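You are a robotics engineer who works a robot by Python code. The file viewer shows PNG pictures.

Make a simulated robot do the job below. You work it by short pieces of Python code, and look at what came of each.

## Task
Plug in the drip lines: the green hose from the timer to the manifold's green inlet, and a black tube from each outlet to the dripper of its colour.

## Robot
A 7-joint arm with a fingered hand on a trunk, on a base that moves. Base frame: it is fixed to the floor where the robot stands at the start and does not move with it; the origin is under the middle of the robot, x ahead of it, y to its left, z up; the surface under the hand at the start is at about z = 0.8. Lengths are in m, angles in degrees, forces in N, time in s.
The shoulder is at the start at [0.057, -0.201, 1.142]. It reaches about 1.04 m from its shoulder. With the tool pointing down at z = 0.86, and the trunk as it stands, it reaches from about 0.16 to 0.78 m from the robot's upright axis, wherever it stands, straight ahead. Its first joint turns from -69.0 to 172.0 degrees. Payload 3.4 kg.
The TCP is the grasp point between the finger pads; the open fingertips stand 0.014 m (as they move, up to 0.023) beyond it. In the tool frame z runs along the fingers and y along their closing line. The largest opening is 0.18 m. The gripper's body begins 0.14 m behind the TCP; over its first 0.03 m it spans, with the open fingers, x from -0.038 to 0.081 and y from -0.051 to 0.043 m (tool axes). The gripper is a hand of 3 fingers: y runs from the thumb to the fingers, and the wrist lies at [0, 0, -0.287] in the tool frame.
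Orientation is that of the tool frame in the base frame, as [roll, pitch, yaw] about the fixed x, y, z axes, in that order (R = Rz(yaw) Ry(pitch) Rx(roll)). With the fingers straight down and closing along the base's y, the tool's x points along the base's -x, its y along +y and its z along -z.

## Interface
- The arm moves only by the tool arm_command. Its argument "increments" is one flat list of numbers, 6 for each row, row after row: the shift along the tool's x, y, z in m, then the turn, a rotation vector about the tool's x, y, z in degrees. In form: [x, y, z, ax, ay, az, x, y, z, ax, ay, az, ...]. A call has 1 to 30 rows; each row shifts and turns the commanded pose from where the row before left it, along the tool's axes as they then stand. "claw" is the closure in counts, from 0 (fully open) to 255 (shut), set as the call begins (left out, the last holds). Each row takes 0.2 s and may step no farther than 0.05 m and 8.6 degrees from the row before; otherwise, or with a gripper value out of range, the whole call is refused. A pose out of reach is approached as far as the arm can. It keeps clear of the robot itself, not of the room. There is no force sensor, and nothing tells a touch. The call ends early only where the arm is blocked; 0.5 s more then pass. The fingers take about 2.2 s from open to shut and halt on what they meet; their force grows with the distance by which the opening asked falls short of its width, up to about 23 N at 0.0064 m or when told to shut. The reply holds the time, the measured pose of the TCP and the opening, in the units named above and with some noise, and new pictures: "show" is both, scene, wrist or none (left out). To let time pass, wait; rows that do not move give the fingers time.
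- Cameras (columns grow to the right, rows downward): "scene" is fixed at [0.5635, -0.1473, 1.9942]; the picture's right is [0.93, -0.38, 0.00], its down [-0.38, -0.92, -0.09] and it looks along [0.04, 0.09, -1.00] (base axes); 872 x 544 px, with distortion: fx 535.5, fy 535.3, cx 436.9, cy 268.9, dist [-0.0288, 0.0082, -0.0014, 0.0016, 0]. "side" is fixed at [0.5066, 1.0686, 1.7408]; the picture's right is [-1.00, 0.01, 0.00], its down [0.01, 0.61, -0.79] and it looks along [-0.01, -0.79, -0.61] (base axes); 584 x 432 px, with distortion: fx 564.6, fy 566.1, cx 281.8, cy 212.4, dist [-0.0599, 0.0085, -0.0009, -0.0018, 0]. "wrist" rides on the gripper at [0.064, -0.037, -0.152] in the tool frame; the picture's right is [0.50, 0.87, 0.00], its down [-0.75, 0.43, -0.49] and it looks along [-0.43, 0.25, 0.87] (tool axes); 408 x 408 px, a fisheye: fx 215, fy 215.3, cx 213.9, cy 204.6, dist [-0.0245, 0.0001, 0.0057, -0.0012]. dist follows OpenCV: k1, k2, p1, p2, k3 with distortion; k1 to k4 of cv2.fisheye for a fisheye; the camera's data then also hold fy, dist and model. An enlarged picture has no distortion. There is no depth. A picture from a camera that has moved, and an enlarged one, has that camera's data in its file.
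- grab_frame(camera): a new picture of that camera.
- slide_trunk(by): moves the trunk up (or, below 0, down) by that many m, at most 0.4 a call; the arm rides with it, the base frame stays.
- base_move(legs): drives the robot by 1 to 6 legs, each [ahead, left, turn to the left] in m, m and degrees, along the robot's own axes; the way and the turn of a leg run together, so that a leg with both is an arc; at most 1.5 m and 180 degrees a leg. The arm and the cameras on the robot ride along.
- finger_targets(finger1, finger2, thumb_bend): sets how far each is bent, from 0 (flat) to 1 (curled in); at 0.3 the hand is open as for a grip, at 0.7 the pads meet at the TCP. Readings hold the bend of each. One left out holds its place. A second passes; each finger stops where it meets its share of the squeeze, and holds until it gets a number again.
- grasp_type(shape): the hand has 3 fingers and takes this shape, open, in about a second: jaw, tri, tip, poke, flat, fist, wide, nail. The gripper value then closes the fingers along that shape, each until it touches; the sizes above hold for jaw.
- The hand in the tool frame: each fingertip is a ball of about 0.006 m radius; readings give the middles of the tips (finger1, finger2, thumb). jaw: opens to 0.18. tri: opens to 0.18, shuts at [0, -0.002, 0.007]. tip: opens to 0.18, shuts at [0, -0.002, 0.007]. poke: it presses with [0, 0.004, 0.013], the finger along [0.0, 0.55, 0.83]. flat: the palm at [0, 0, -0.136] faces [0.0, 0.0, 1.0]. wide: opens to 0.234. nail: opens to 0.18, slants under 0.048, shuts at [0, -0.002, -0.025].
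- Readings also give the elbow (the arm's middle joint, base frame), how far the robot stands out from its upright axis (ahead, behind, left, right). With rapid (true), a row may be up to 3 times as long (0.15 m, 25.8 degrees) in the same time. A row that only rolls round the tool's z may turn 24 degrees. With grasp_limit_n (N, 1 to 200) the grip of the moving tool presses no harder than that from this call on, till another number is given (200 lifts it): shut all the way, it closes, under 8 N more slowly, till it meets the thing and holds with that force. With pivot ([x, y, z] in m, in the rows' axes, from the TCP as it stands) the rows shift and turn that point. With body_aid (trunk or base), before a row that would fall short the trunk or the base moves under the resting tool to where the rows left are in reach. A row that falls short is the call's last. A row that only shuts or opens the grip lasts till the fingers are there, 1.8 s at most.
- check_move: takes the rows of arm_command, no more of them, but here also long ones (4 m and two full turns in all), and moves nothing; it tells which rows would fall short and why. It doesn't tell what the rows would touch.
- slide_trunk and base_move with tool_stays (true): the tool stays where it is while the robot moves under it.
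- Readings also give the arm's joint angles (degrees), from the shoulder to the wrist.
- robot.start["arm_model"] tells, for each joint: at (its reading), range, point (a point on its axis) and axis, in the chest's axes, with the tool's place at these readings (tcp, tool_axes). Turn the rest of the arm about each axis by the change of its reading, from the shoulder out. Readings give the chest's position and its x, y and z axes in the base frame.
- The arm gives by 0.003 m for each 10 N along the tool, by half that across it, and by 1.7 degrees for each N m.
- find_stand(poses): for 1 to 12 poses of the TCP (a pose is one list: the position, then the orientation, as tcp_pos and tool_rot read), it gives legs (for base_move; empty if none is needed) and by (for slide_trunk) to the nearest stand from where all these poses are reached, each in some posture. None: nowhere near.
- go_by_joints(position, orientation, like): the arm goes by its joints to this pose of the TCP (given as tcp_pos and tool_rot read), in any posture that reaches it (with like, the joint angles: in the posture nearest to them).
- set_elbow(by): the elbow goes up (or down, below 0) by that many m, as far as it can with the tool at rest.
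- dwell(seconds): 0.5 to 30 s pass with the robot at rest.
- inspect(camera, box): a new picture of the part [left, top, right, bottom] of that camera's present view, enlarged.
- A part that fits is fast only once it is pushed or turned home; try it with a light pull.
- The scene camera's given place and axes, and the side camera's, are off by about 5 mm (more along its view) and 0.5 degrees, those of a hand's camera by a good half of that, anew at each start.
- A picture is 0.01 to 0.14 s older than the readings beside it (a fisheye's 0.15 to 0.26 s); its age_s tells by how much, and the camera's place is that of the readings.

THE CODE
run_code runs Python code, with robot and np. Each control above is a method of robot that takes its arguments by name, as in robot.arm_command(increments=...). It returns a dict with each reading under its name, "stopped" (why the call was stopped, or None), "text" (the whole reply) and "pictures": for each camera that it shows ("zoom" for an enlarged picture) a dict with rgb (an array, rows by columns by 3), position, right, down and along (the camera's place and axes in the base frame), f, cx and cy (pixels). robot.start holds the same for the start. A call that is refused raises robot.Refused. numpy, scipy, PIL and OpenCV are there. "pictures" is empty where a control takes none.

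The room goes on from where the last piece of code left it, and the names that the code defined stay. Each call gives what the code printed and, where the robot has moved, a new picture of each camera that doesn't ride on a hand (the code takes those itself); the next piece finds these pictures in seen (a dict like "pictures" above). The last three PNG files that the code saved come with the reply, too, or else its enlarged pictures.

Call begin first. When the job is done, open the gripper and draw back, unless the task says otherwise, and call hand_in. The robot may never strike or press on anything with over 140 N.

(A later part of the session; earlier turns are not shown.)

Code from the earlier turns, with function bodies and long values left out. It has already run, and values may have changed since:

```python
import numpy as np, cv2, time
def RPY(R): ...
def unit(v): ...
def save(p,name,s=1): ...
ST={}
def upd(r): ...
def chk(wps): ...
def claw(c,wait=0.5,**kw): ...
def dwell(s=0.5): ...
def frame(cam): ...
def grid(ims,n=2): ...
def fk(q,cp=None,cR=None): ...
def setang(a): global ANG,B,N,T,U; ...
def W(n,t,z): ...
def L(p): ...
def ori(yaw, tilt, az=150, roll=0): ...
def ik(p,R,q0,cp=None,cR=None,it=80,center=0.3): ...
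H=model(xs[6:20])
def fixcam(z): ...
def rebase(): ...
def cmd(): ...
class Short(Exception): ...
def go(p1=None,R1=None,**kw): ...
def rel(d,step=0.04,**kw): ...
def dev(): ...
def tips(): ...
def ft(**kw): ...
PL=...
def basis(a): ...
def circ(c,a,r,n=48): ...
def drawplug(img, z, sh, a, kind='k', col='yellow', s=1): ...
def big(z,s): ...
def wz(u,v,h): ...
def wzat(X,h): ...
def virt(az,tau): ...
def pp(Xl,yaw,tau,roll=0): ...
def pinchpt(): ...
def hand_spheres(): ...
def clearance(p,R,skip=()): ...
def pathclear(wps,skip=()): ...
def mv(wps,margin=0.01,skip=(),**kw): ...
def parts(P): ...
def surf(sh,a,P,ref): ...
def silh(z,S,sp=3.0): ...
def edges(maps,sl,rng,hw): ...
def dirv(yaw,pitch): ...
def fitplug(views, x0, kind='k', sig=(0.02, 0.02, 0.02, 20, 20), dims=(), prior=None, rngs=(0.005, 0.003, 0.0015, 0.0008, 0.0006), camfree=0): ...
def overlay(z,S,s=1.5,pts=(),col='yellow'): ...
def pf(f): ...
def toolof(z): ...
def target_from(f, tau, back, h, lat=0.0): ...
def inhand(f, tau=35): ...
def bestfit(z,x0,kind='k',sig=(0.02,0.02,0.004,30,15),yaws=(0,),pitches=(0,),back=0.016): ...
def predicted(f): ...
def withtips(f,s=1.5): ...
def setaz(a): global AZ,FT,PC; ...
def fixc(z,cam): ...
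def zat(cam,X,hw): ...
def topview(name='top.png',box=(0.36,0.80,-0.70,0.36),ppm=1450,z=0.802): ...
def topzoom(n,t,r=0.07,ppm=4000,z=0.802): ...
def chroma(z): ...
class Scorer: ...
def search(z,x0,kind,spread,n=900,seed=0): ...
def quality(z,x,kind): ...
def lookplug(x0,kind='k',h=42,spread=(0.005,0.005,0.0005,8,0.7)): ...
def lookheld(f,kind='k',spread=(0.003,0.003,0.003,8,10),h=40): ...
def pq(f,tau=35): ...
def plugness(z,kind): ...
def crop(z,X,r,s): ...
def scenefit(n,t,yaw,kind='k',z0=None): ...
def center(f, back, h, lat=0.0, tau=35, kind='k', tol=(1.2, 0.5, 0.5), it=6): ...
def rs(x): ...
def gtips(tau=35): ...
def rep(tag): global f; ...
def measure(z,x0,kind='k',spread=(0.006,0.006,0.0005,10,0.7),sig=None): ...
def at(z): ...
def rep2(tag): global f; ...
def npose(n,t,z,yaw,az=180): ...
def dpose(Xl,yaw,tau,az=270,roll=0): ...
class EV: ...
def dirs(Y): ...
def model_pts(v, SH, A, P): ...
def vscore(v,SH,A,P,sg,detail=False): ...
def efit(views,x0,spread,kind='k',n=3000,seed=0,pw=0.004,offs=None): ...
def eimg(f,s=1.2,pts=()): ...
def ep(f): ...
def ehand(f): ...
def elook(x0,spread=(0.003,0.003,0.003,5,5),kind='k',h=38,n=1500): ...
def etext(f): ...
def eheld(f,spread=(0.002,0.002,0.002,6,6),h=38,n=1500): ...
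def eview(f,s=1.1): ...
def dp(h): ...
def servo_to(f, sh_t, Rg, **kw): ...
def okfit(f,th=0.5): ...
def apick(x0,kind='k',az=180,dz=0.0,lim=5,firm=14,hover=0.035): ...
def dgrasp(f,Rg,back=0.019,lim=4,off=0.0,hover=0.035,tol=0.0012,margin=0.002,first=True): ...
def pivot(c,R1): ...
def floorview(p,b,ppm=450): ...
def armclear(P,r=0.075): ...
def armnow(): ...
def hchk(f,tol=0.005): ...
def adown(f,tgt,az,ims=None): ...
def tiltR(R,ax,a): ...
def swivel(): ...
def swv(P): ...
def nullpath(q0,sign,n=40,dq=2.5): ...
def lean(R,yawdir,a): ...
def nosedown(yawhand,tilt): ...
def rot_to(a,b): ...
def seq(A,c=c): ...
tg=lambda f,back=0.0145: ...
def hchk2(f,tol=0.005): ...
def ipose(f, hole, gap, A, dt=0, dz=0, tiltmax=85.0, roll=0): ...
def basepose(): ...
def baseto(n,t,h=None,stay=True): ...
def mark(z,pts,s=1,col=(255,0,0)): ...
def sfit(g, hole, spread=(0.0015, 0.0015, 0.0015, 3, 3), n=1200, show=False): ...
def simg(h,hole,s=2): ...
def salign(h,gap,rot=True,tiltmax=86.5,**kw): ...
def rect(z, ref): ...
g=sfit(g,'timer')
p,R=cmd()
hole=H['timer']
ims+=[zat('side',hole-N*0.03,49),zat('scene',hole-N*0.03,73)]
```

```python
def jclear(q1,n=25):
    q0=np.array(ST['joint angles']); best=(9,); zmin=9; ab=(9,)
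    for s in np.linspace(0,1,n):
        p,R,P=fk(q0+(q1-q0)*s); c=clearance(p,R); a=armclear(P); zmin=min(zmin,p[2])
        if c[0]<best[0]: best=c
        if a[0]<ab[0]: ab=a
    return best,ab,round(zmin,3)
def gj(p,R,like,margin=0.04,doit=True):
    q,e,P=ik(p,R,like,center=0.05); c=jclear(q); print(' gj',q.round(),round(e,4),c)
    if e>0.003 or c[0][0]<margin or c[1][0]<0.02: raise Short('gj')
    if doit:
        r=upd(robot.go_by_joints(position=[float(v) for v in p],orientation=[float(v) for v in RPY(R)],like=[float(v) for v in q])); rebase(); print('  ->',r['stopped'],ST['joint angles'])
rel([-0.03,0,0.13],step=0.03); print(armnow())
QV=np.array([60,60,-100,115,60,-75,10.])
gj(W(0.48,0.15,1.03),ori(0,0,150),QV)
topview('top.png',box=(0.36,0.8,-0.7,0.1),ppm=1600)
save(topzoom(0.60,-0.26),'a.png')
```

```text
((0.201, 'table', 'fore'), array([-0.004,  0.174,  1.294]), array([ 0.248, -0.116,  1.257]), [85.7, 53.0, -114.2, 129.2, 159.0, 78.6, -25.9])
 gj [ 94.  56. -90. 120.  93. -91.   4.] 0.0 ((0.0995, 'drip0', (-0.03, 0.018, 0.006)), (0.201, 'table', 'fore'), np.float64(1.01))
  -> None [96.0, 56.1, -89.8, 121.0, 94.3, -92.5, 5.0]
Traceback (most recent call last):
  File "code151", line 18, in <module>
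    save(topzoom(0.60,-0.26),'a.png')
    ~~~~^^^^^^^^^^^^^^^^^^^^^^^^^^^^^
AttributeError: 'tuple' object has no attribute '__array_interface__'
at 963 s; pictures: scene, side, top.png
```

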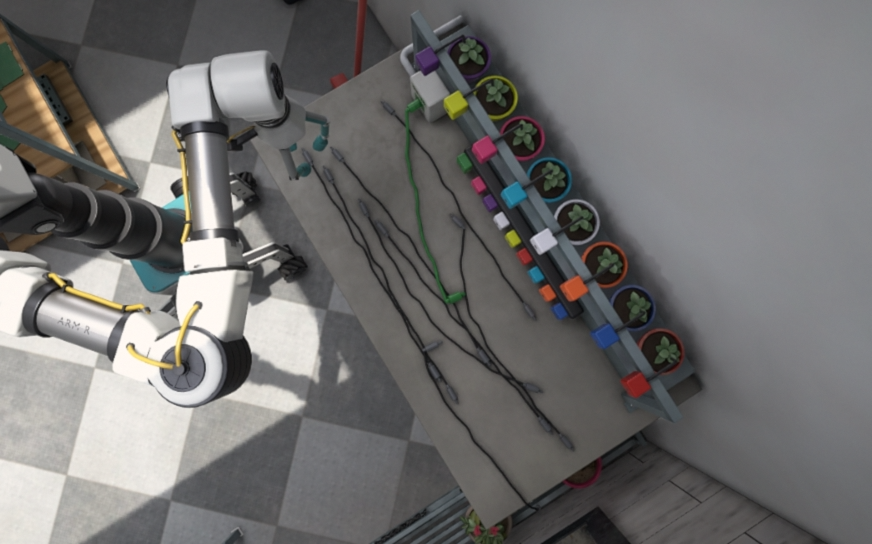

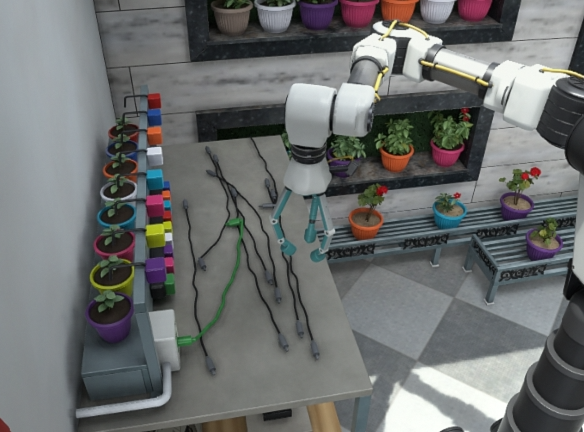

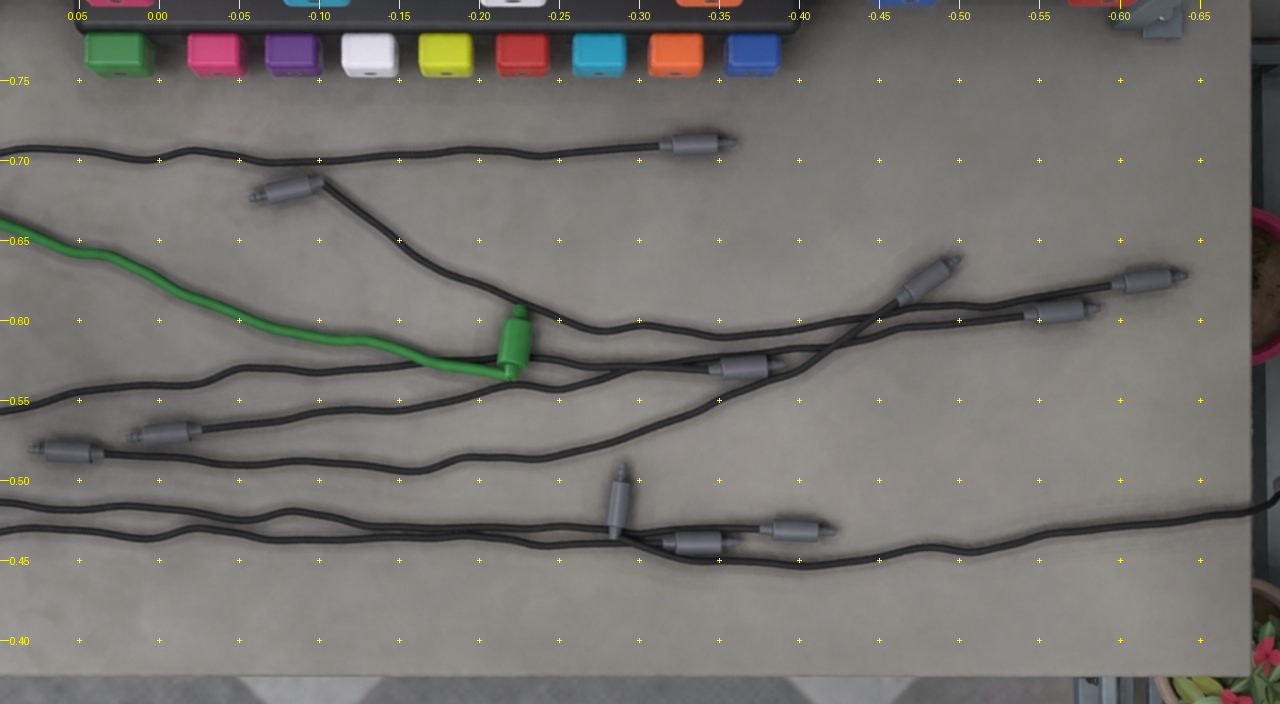

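```python
baseto(-0.03,0.20,0,stay=False)
upd(robot.grasp_type(shape='nail')); claw(190,grasp_limit_n=200)
x0=np.array([0.600,-0.2235,0.807,-5,-3])
Rg=ori(-5,0,0); tgt=np.array([0.0145,-0.004,-0.0243])
mv([(W(0.52,-0.15,0.95),ori(0,0,70)),(W(*x0[:3])-Rg@(tgt+[0,0,0.045]),Rg)],margin=0.002); dwell(); print(armnow())
f=elook(x0,(0.004,0.004,0.003,6,5),'g',h=42,n=3000); etext(f)
save(eview(f,1.5),'a.png'); save(frame('wrist'),'b.png',2)
```

```text
base [-0.035  0.2   -0.113] None tool moved [-0.0069 -0.1855 -0.0026]
((0.103, 'drip4', 'fore'), array([-0.009, -0.009,  1.289]), array([ 0.236, -0.3  ,  1.224]), [77.0, 53.6, -94.3, 81.6, 83.3, -73.7, 124.3])
 tool: sh [14.1  3.  25.2] a [0.976 0.028 0.218] | x [  0.5987  -0.2246   0.8046  -6.7571 -12.5708] [(0.75, 1.0, 1.0)] [-0.5  4.9  3.6]
at 975 s; pictures: scene, side, a.png, b.png
```

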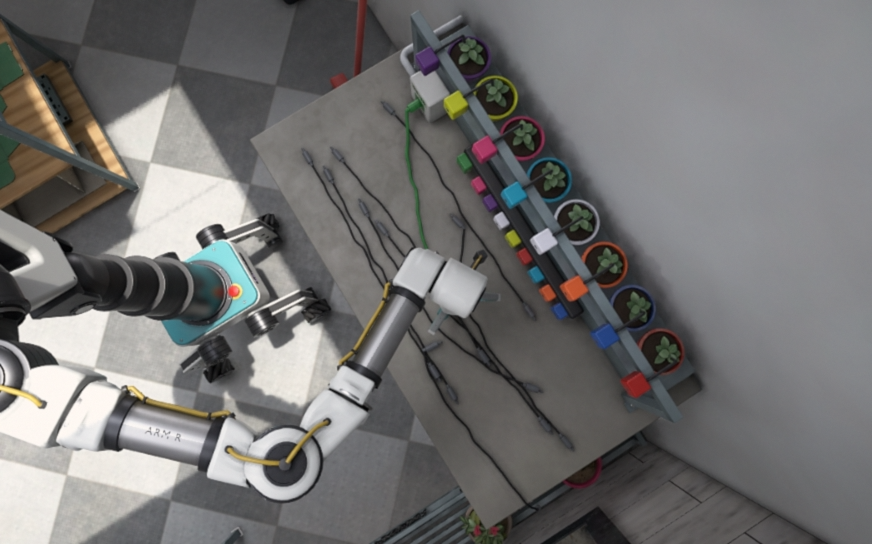

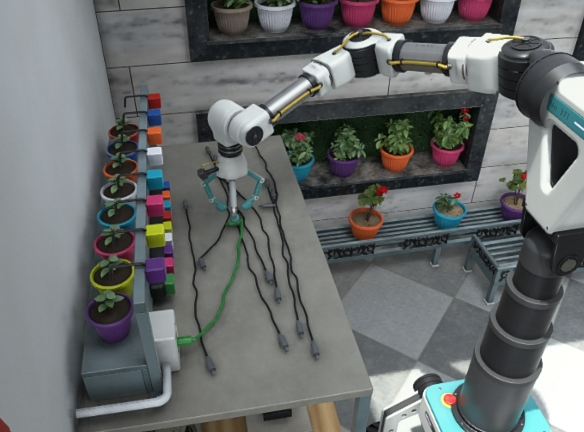

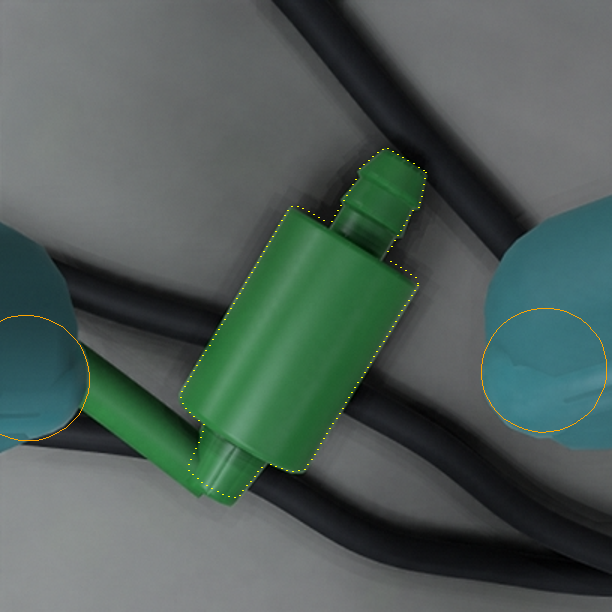

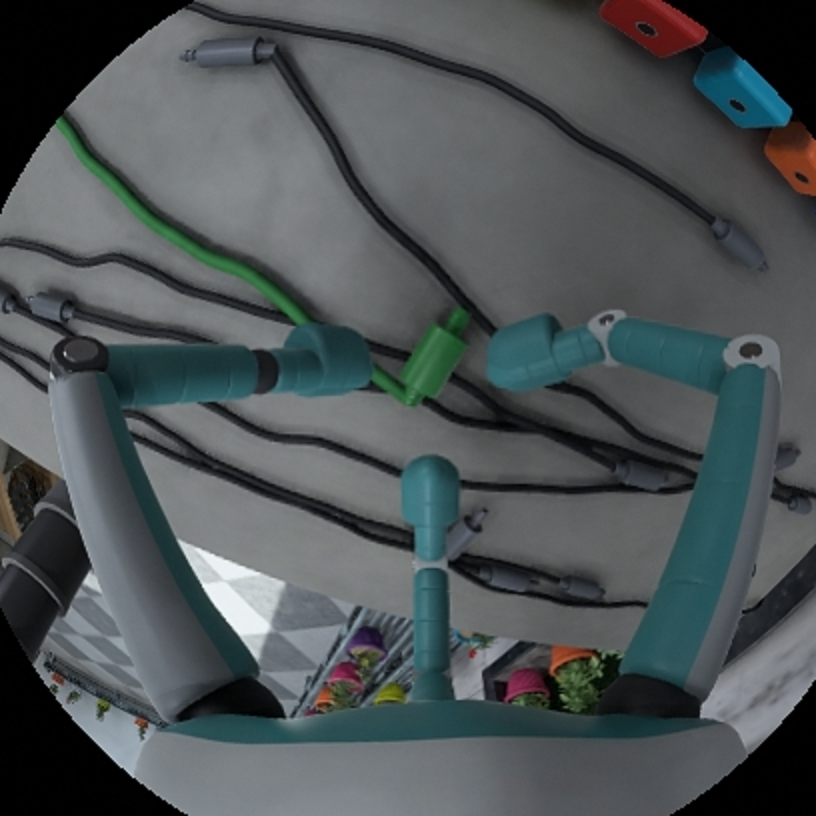

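```python
claw(197)
yaw=f['x'][3]; Rg=tiltR(ori(yaw,0,0),W(np.sin(np.radians(yaw)),-np.cos(np.radians(yaw)),0),-6)
tgt=np.array([0.0150,-0.004,-0.0215])
servo_to(f,tgt+[0,0,0.006],Rg,margin=-0.03,step=0.012,free=False); dwell(); f=elook(f['x'],(0.002,0.002,0.002,3,3),'g',h=48); etext(f)
servo_to(f,tgt,Rg,margin=-0.03,step=0.012,free=False); dwell(); f=elook(f['x'],(0.002,0.002,0.002,3,3),'g',h=48); etext(f); ims=[eview(f)]; print(ST['fingertips'])
claw(255,grasp_limit_n=4); print(ST['fingertips'],dev()); f=eheld(f,(0.003,0.003,0.002,8,6),h=48); etext(f); ims.append(eview(f))
rel([0,0.004,0.012],step=0.005,free=False); dwell(); f=eheld(f,(0.003,0.003,0.002,8,6),h=48); etext(f); ims.append(eview(f)); print(ST['fingertips'])
save(grid(ims,3),'a.png')
```

```text
tool: sh [ 14.4  -4.3 -17.1] a [0.986 0.008 0.167] | x [  0.5986  -0.2232   0.8048  -7.1667 -15.5846] [(0.75, 0.95, 1.0)] [-0.8  5.   1.2]
 tool: sh [ 14.1  -4.3 -21.2] a [0.983 0.008 0.183] | x [  0.5983  -0.2249   0.8058  -7.1421 -16.2588] [(0.73, 0.95, 0.96)] [-0.2  4.6  3.1]
[[0.0231, 0.0132, -0.025], [-0.0233, 0.013, -0.025], [0.0002, -0.0256, -0.0247]]
[[0.0159, 0.0099, -0.0259], [-0.0136, 0.0088, -0.0267], [0.0004, -0.0156, -0.0249]] [0.  4.  2.6]
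 tool: sh [  9.2   0.  -21.7] a [0.978 0.124 0.165] | x [  0.5921  -0.2281   0.8061 -14.0369 -15.3865] [(0.58, 0.95, 0.79)] [0.  4.  2.6]
 tool: sh [  9.2  -0.  -21.3] a [0.979 0.119 0.167] | x [  0.5912  -0.2247   0.8183 -13.8148 -15.4121] [(0.59, 0.96, 0.87)] [-0.7  3.   1.6]
[[0.0159, 0.0099, -0.0259], [-0.0136, 0.0088, -0.0267], [0.0004, -0.0156, -0.0249]]
at 982 s; pictures: scene, side, a.png
```

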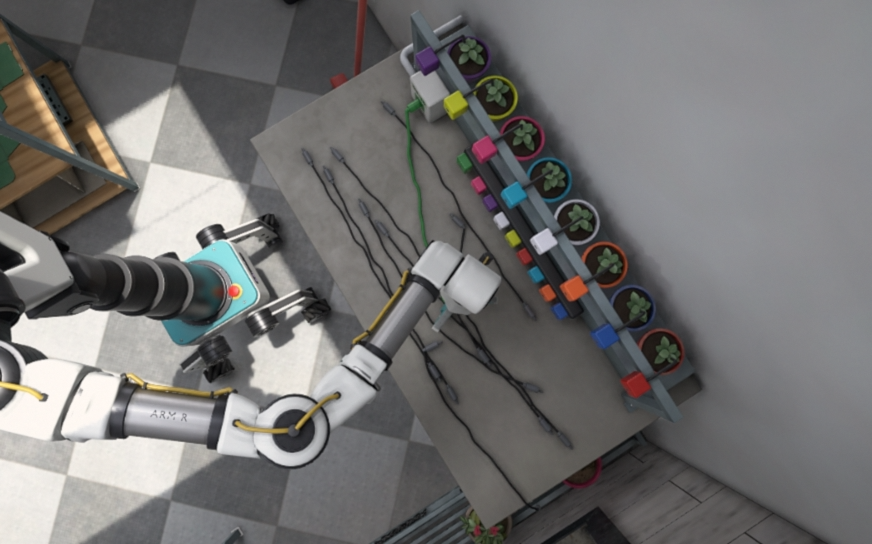

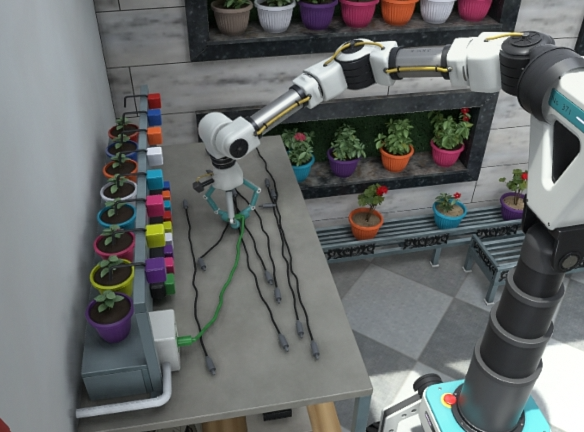

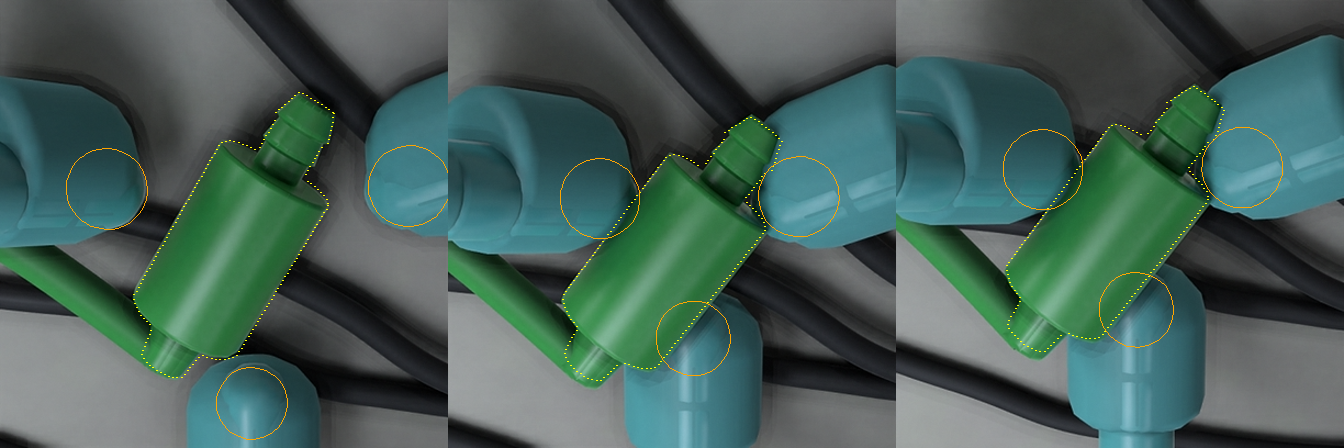

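```python
def jpose(f,J,yaw,pitch,roll=0):
    # tool pose that puts the plug's swivel point at rack J with the plug along (yaw,pitch); hand stays in the plug's vertical plane
    P=PL[f['kind']]; a=unit(f['a_t']); z=unit(np.array([0,0,1.])-a*a[2]); Mt=np.c_[a,np.cross(z,a),z]
    A=dirv(yaw,pitch); Z=dirv(yaw,pitch-90); Mw=np.c_[A,np.cross(Z,A),Z]
    R=tiltR(Mw@Mt.T,A,roll); return W(*J)-R@(f['sh_t']-a*(P['Lb']+P['Lr'])),R
def joint(f): P=PL[f['kind']]; return L(f['sh']-f['a']*(P['Lb']+P['Lr']))
print(joint(f))
claw(255,grasp_limit_n=5)
wps=[jpose(f,(0.56,-0.18,0.86),-35,-10),jpose(f,(0.50,-0.10,0.87),-85,-10),jpose(f,(0.40,-0.01,0.87),-130,-10),jpose(f,(0.33,0.045,0.845),-150,-30),jpose(f,(0.324,0.045,0.795),-155,-68)]
print(chk(wps),pathclear(wps))
for wp in wps[:3]:
    mv(wp,step=0.015,astep=5,free=False,margin=0.002); f=hchk(f); print(armnow())
```

```text
[ 0.5573 -0.2164  0.828 ]
would fall short: row 3, 4, 5 (row 3: joint 2, 6 at its end (1 is at the shoulder); short by 0.091 m and 27.0 degrees; another posture of the arm reaches the last pose; with body_aid the robot looks for a place from which the rows are in reach)
fingertips at the last pose, as now bent (base frame): [[0.288, 0.097, 0.759], [0.298, 0.109, 0.783], [0.309, 0.084, 0.774]] (0.0144, 'table', (0.038, 0.022, -0.022))
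 tool: sh [  8.7   1.4 -21.4] a [ 0.986 -0.043  0.163] | x [  0.5881  -0.1978   0.8527 -25.2196  -9.9383] [(0.3, 0.9, 0.68)] [-0.3  3.8  0.6]
Traceback (most recent call last):
  File "code154", line 13, in <module>
    mv(wp,step=0.015,astep=5,free=False,margin=0.002); f=hchk(f); print(armnow())
                                                         ~~~~^^^
  File "code103", line 4, in hchk
    if f['q'][0][0]<0.42 or np.linalg.norm(f['sh_t']-s0)>tol: save(eview(f,1.5),'bad.png'); save(frame('wrist'),'b.png',2); raise Short('grip changed')
                                                                                                                            ^^^^^^^^^^^^^^^^^^^^^^^^^^^
Short: grip changed
at 985 s; pictures: scene, side, bad.png, b.png
```

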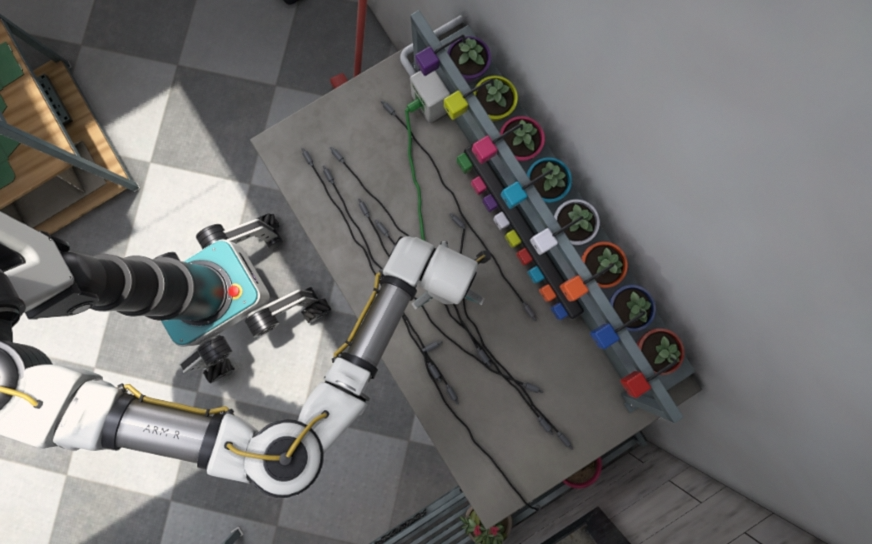

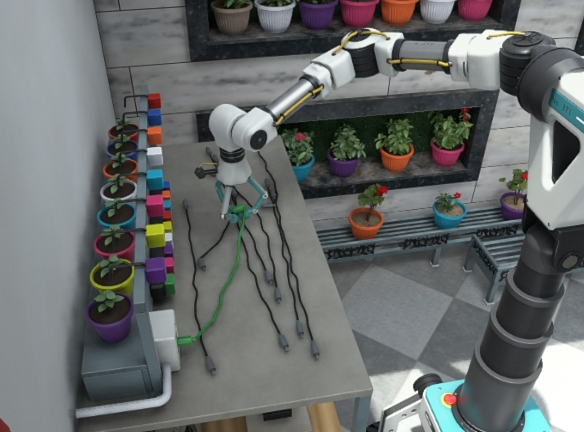

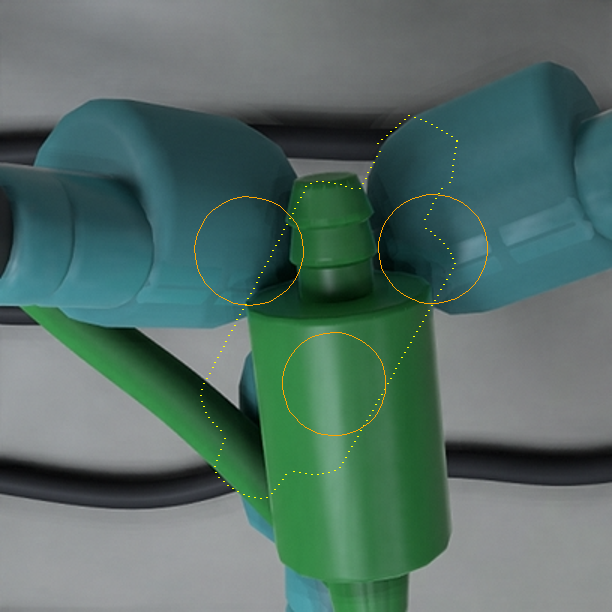

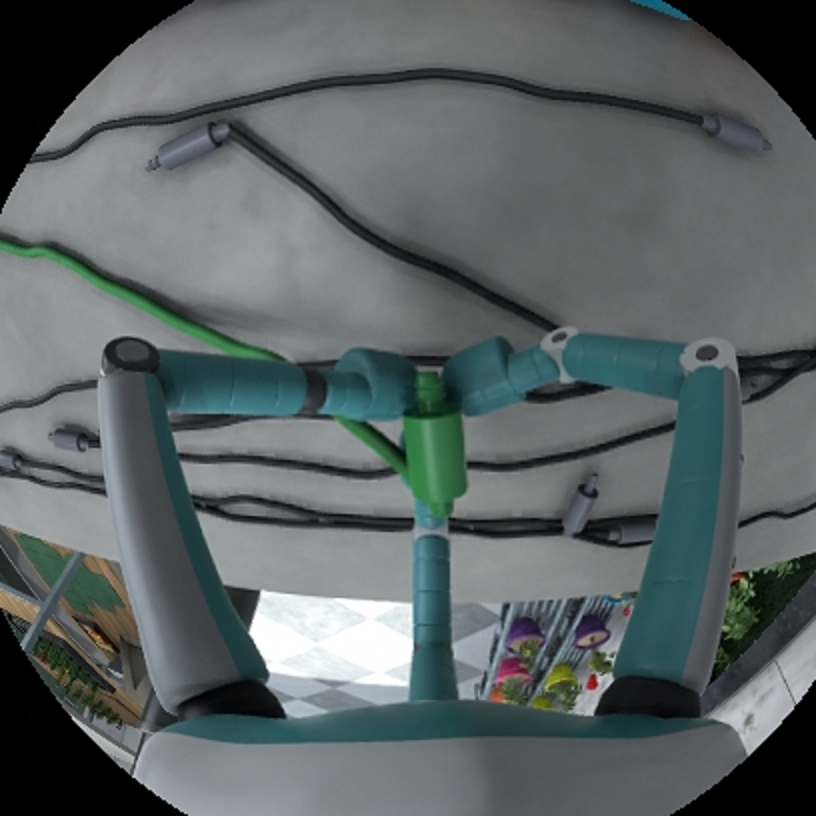

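```python
R1=ori(-60,0,0)
mv([(W(0.615,-0.13,0.825),R1),(W(0.615,-0.13,0.7855),R1)],step=0.012,astep=4,free=False,margin=-0.02)
save(frame('wrist'),'b.png',1.5)
claw(170,grasp_limit_n=200); dwell(1); save(frame('wrist'),'c.png',1.5)
```

```text
at 994 s; pictures: scene, side, b.png, c.png
```

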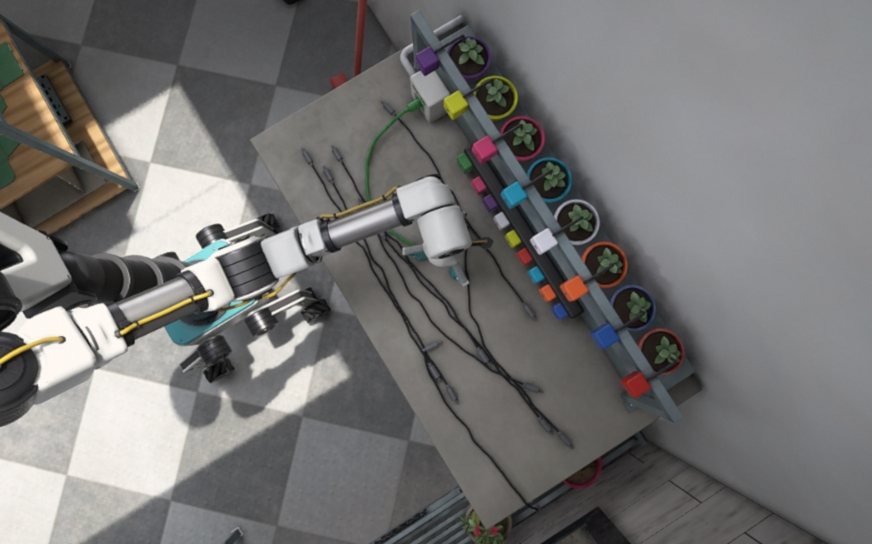

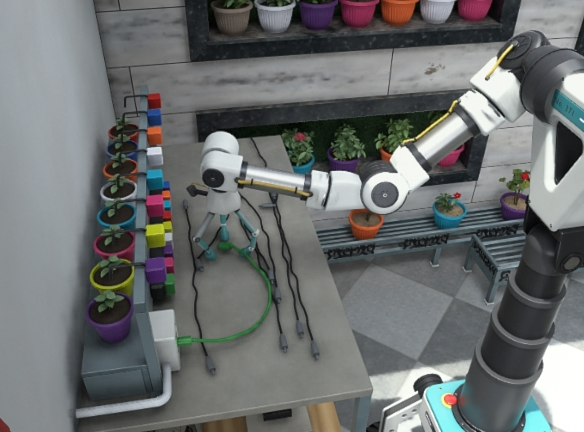

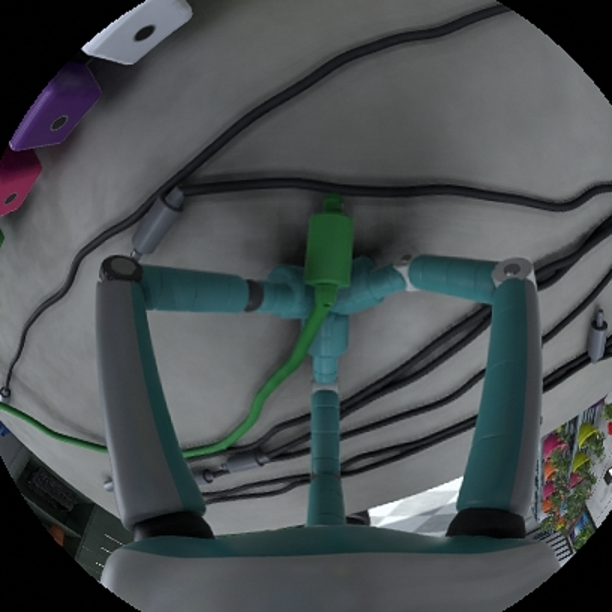

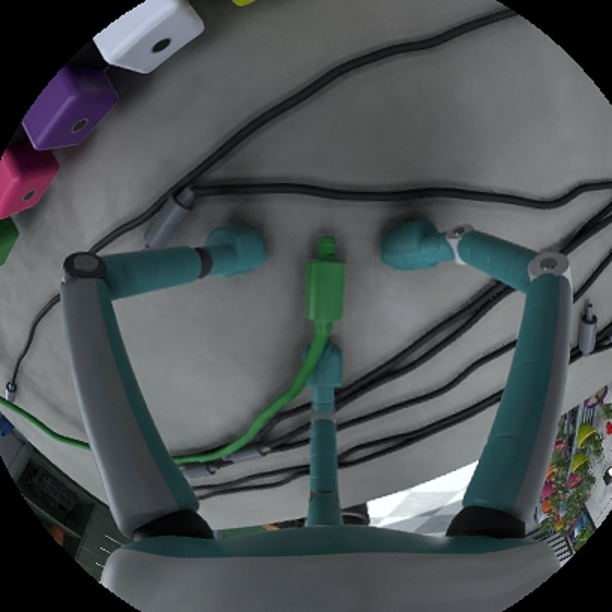

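```python
p,R=cmd(); go(p+U*0.012,free=False); claw(135); 
go(p+U*0.016+R@np.array([0.5,0.87,0])*0.022,step=0.008,free=False); dwell(); save(frame('wrist'),'b.png',1.5)
rel([0,0,0.05],step=0.012,free=False); dwell(); save(frame('wrist'),'c.png',1.5); print(armnow(),swivel())
```

```text
((0.097, 'drip3', 'fore'), array([-0.01 , -0.006,  1.298]), array([0.287, 0.013, 1.052]), [46.7, -4.3, 19.5, 67.1, -18.4, -109.4, 132.5]) -26.2
at 1002 s; pictures: scene, side, b.png, c.png
```

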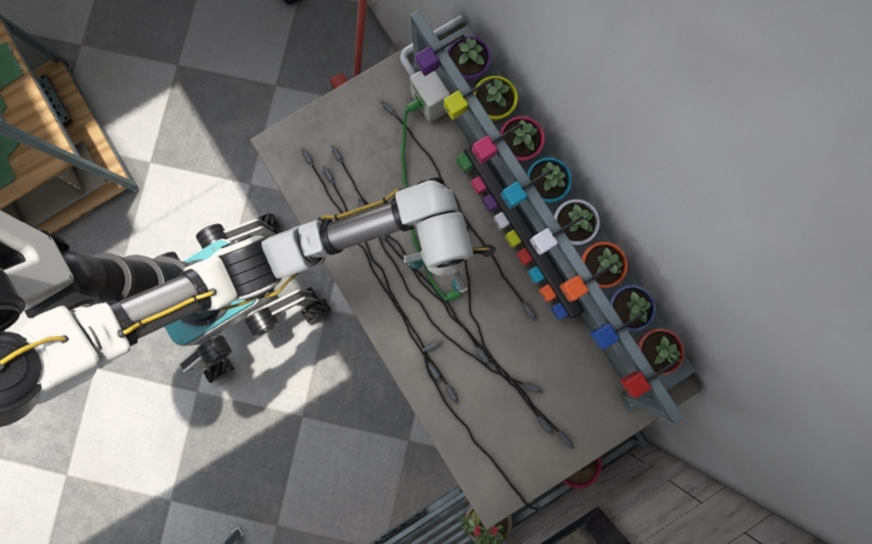

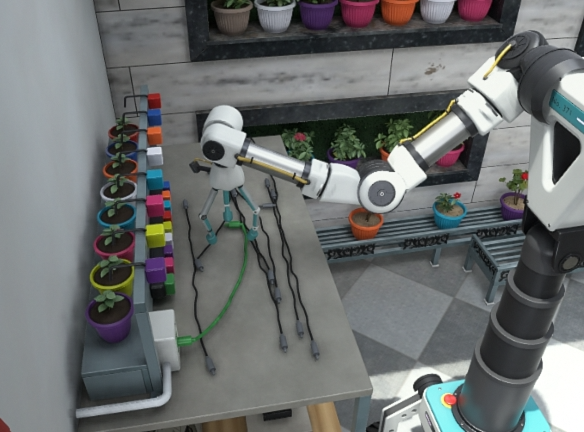

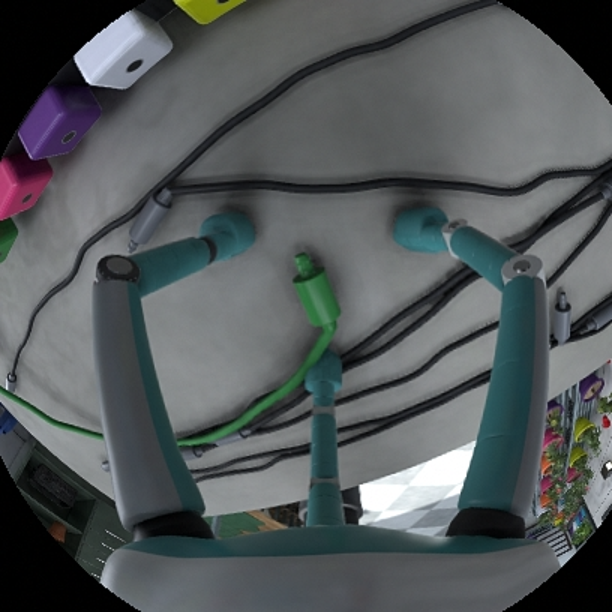

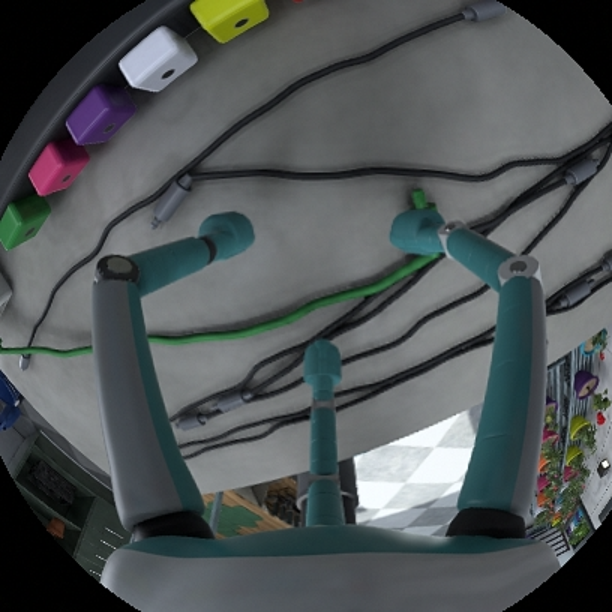

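```python
rel([-0.04,0,0.09],step=0.025,free=False)
upd(robot.grasp_type(shape='jaw')); claw(200)
gj(W(0.50,-0.12,0.98),ori(0,0,170),np.array([80,55,-90,100,85,-80,-20.]))
topview('top.png',box=(0.36,0.8,-0.7,0.3),ppm=1500)
```

```text
gj [ 87.  62. -90. 112.  87. -88. -30.] 0.0 ((0.0636, 'drip3', (-0.0, -0.037, 0.006)), (0.184, 'drip3', 'fore'), np.float64(0.946))
  -> None [84.1, 62.2, -86.3, 113.1, 86.2, -89.1, -29.3]
at 1012 s; pictures: scene, side, top.png
```

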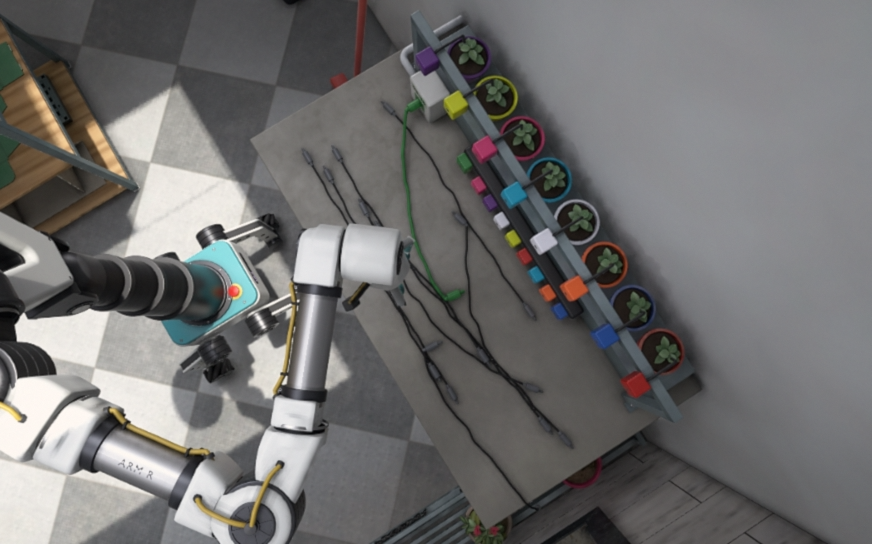

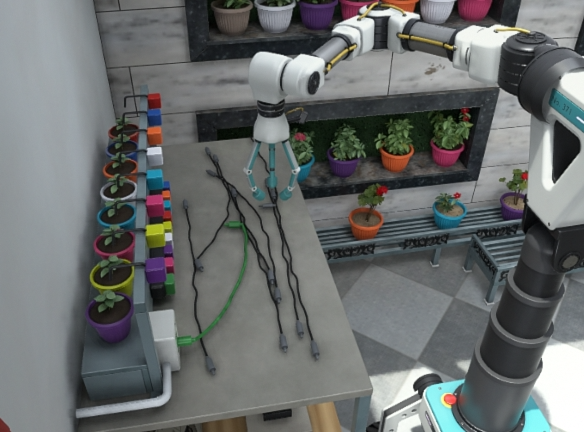

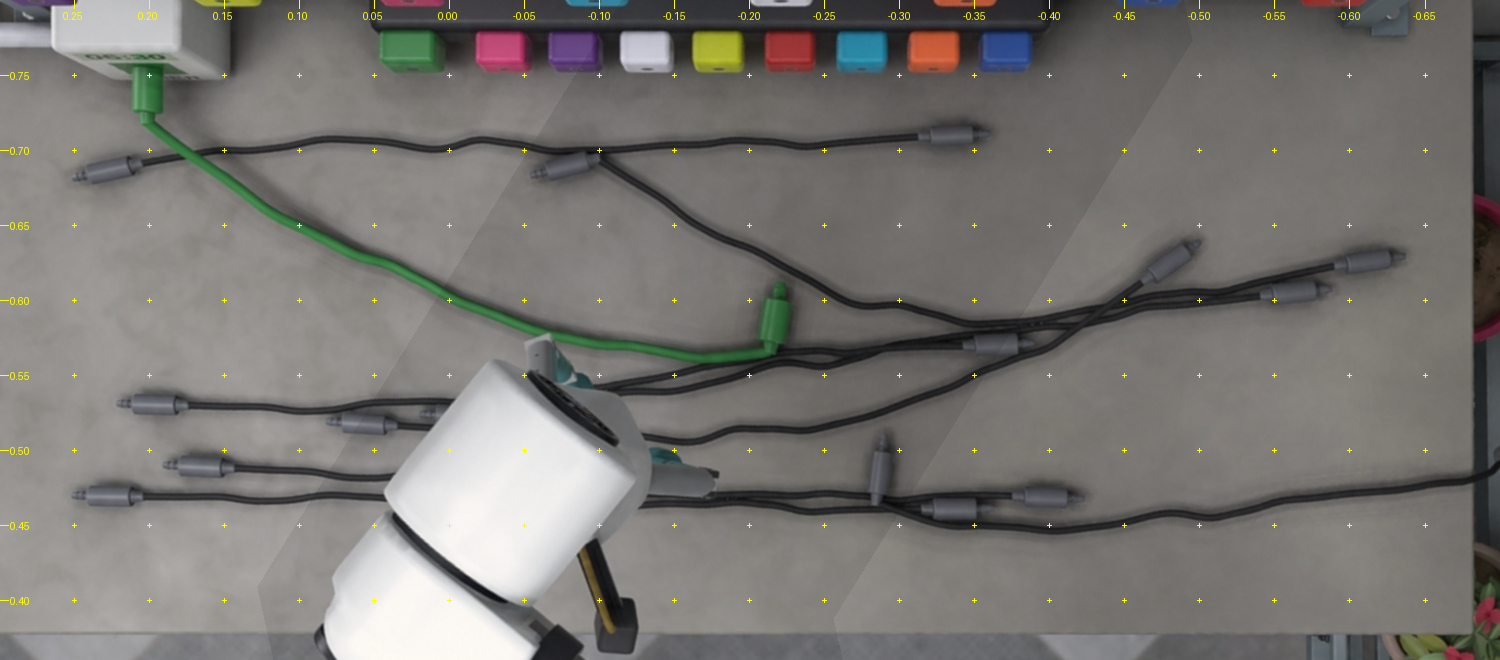

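```python
upd(robot.arm_command(increments=[0]*6,grasp_limit_n=12))
ft(finger1=0.68,finger2=0.68,thumb_bend=0.615); print(ST['fingertips'])
x0=np.array([0.5995,-0.2185,0.805,-8,0]); Rg=ori(-8,0,180); tgt=np.array([-0.0135,-0.011,0.0095])
mv((W(*x0[:3])-Rg@(tgt+[0,0,0.035]),Rg),margin=0.002); dwell(); print(armnow())
f=elook(x0,(0.004,0.004,0.002,6,4),'g',h=42,n=3000); etext(f); okfit(f,0.45); ims=[eview(f)]
Rg=ori(f['x'][3],0,180); servo_to(f,tgt+[0,0,0.018],Rg,margin=-0.01,step=0.012); dwell(); f=elook(f['x'],(0.002,0.002,0.002,3,3),'g',h=44); etext(f); ims.append(eview(f))
save(grid(ims),'a.png',1.3)
```

```text
[[0.0093, 0.0049, 0.007], [-0.0106, 0.0061, 0.008], [-0.0005, -0.0266, 0.0083]]
((0.108, 'drip4', 'fore'), array([-0.01 , -0.009,  1.296]), array([ 0.239, -0.296,  1.229]), [76.0, 52.9, -90.8, 82.6, 82.1, -76.7, -50.9])
 tool: sh [-16.1  -9.7  46.6] a [-1.    -0.011 -0.024] | x [ 0.6013 -0.2175  0.8051 -8.9675  1.1827] [(0.7, 0.97, 0.9)] [-0.1 -0.8  1.7]
 tool: sh [-13.6 -10.5  26.4] a [-1.     0.006 -0.025] | x [ 0.6016 -0.2195  0.8043 -8.5782  1.2859] [(0.71, 0.98, 0.93)] [-0.  -0.9  2.8]
at 1017 s; pictures: scene, side, a.png
```

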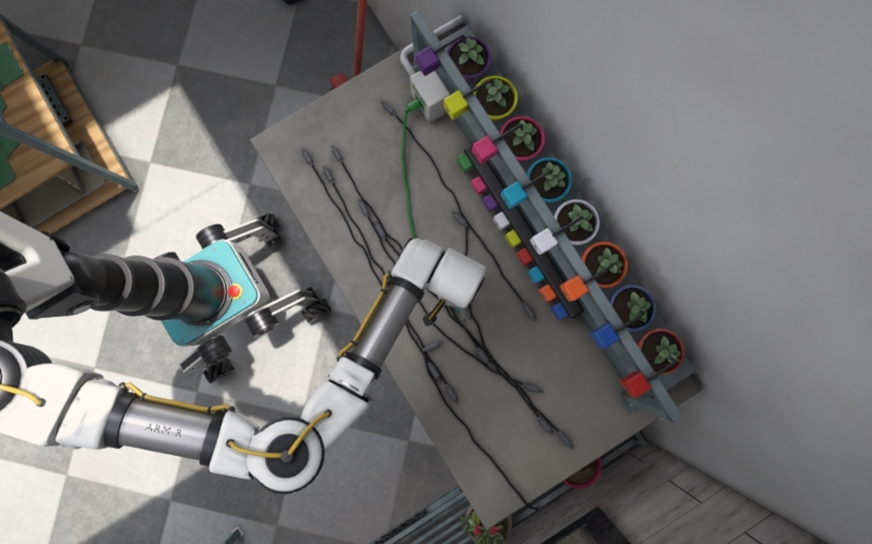

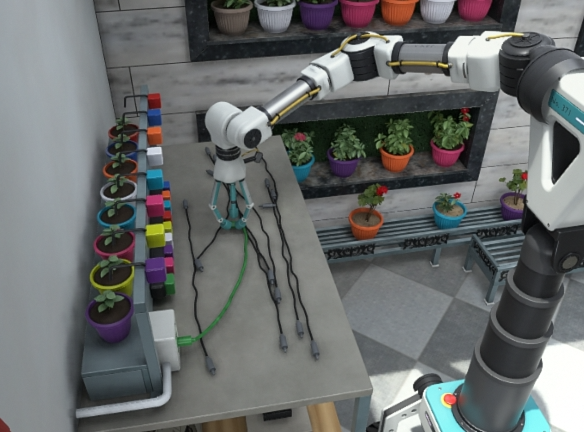

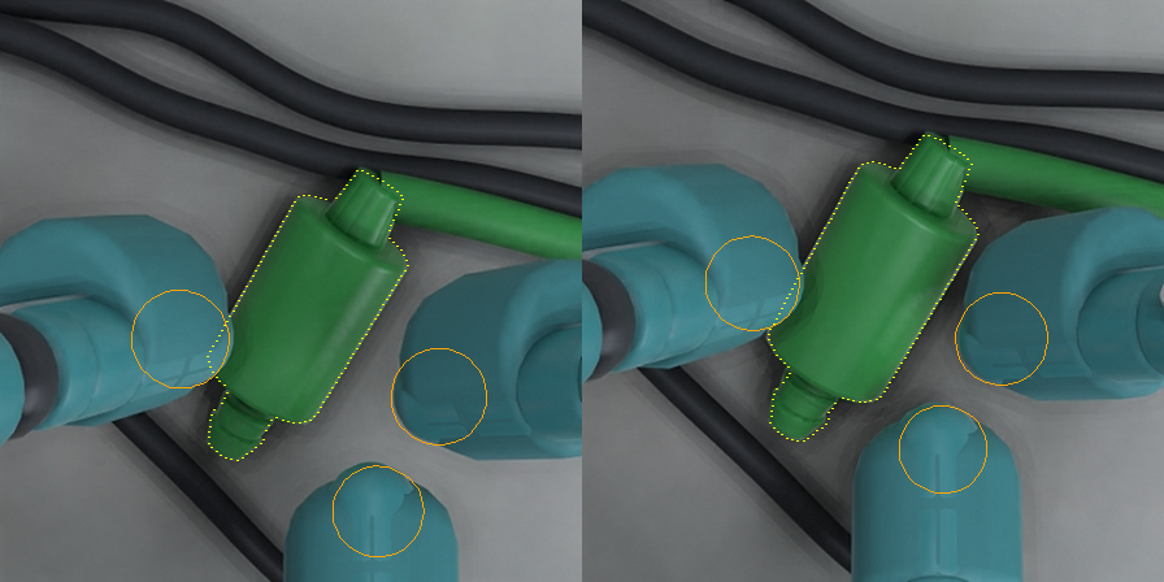

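```python
tgt=np.array([-0.0115,-0.0105,0.0100])
servo_to(f,tgt+[0,0,0.004],Rg,margin=-0.03,step=0.005,free=False); dwell(); f=elook(f['x'],(0.002,0.002,0.002,3,3),'g',h=48); etext(f); ims=[eview(f)]; print(ST['fingertips'])
tgt=np.array([-0.0135,-0.0105,0.0100])
servo_to(f,tgt,ori(f['x'][3],0,180),margin=-0.03,step=0.004,free=False); dwell(); f=elook(f['x'],(0.002,0.002,0.002,3,3),'g',h=48); etext(f); ims.append(eview(f)); print(ST['fingertips'])
ft(thumb_bend=0.75); dwell(); print(ST['bend'],ST['fingertips'],dev())
f=eheld(f,(0.003,0.003,0.002,6,5),h=48); etext(f); ims.append(eview(f))
rel([0,0,0.004],step=0.004,free=False); ft(thumb_bend=0.76); print(ST['bend'],ST['fingertips'],dev())
rel([0,0.002,0.012],step=0.005,free=False); dwell(); f=eheld(f,(0.003,0.003,0.003,6,5),h=48); etext(f); ims.append(eview(f)); print(ST['bend'],ST['fingertips'])
save(grid(ims),'a.png',1.1)
```

```text
tool: sh [-11.8 -10.6  14.6] a [-1.     0.017 -0.019] | x [ 0.6    -0.2176  0.8047 -7.9626  0.7951] [(0.72, 1.0, 0.95)] [0.8 0.5 0.3]
[[0.0093, 0.0049, 0.007], [-0.0088, 0.0066, 0.0077], [-0.0005, -0.0266, 0.0083]]
 tool: sh [-12.8 -10.4  10. ] a [-1.    -0.011 -0.022] | x [ 0.6005 -0.2194  0.8034 -8.6454  1.3156] [(0.69, 1.0, 0.94)] [ 0.4 -0.1 -0.8]
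[[0.0093, 0.0049, 0.007], [-0.0089, 0.0049, 0.0076], [-0.0005, -0.0266, 0.0083]]
[0.68, 0.68, 0.63] [[0.0081, 0.0059, 0.0086], [-0.0114, 0.0039, 0.0082], [-0.0002, -0.0223, 0.0066]] [ 1.6 -1.2  0.6]
 tool: sh [-13.4  -8.8   9.6] a [-0.998 -0.058 -0.018] | x [  0.6014  -0.2178   0.8039 -11.3465   1.1417] [(0.64, 1.0, 0.83)] [ 1.6 -1.2  0.6]
[0.67, 0.68, 0.65] [[0.0121, 0.006, 0.0087], [-0.0071, 0.0089, 0.0072], [0.0, -0.0183, 0.0081]] [ 0.5 -1.3 -0.8]
 tool: sh [-11.7  -3.9   9.9] a [-0.992  0.12  -0.045] | x [ 0.6005 -0.2103  0.8214 -1.1159  2.7   ] [(0.63, 1.0, 0.81)] [ 0.2 -1.   0.5]
[0.67, 0.68, 0.65] [[0.0121, 0.006, 0.0087], [-0.0071, 0.0089, 0.0072], [0.0, -0.0183, 0.0081]]
at 1025 s; pictures: scene, side, a.png
```

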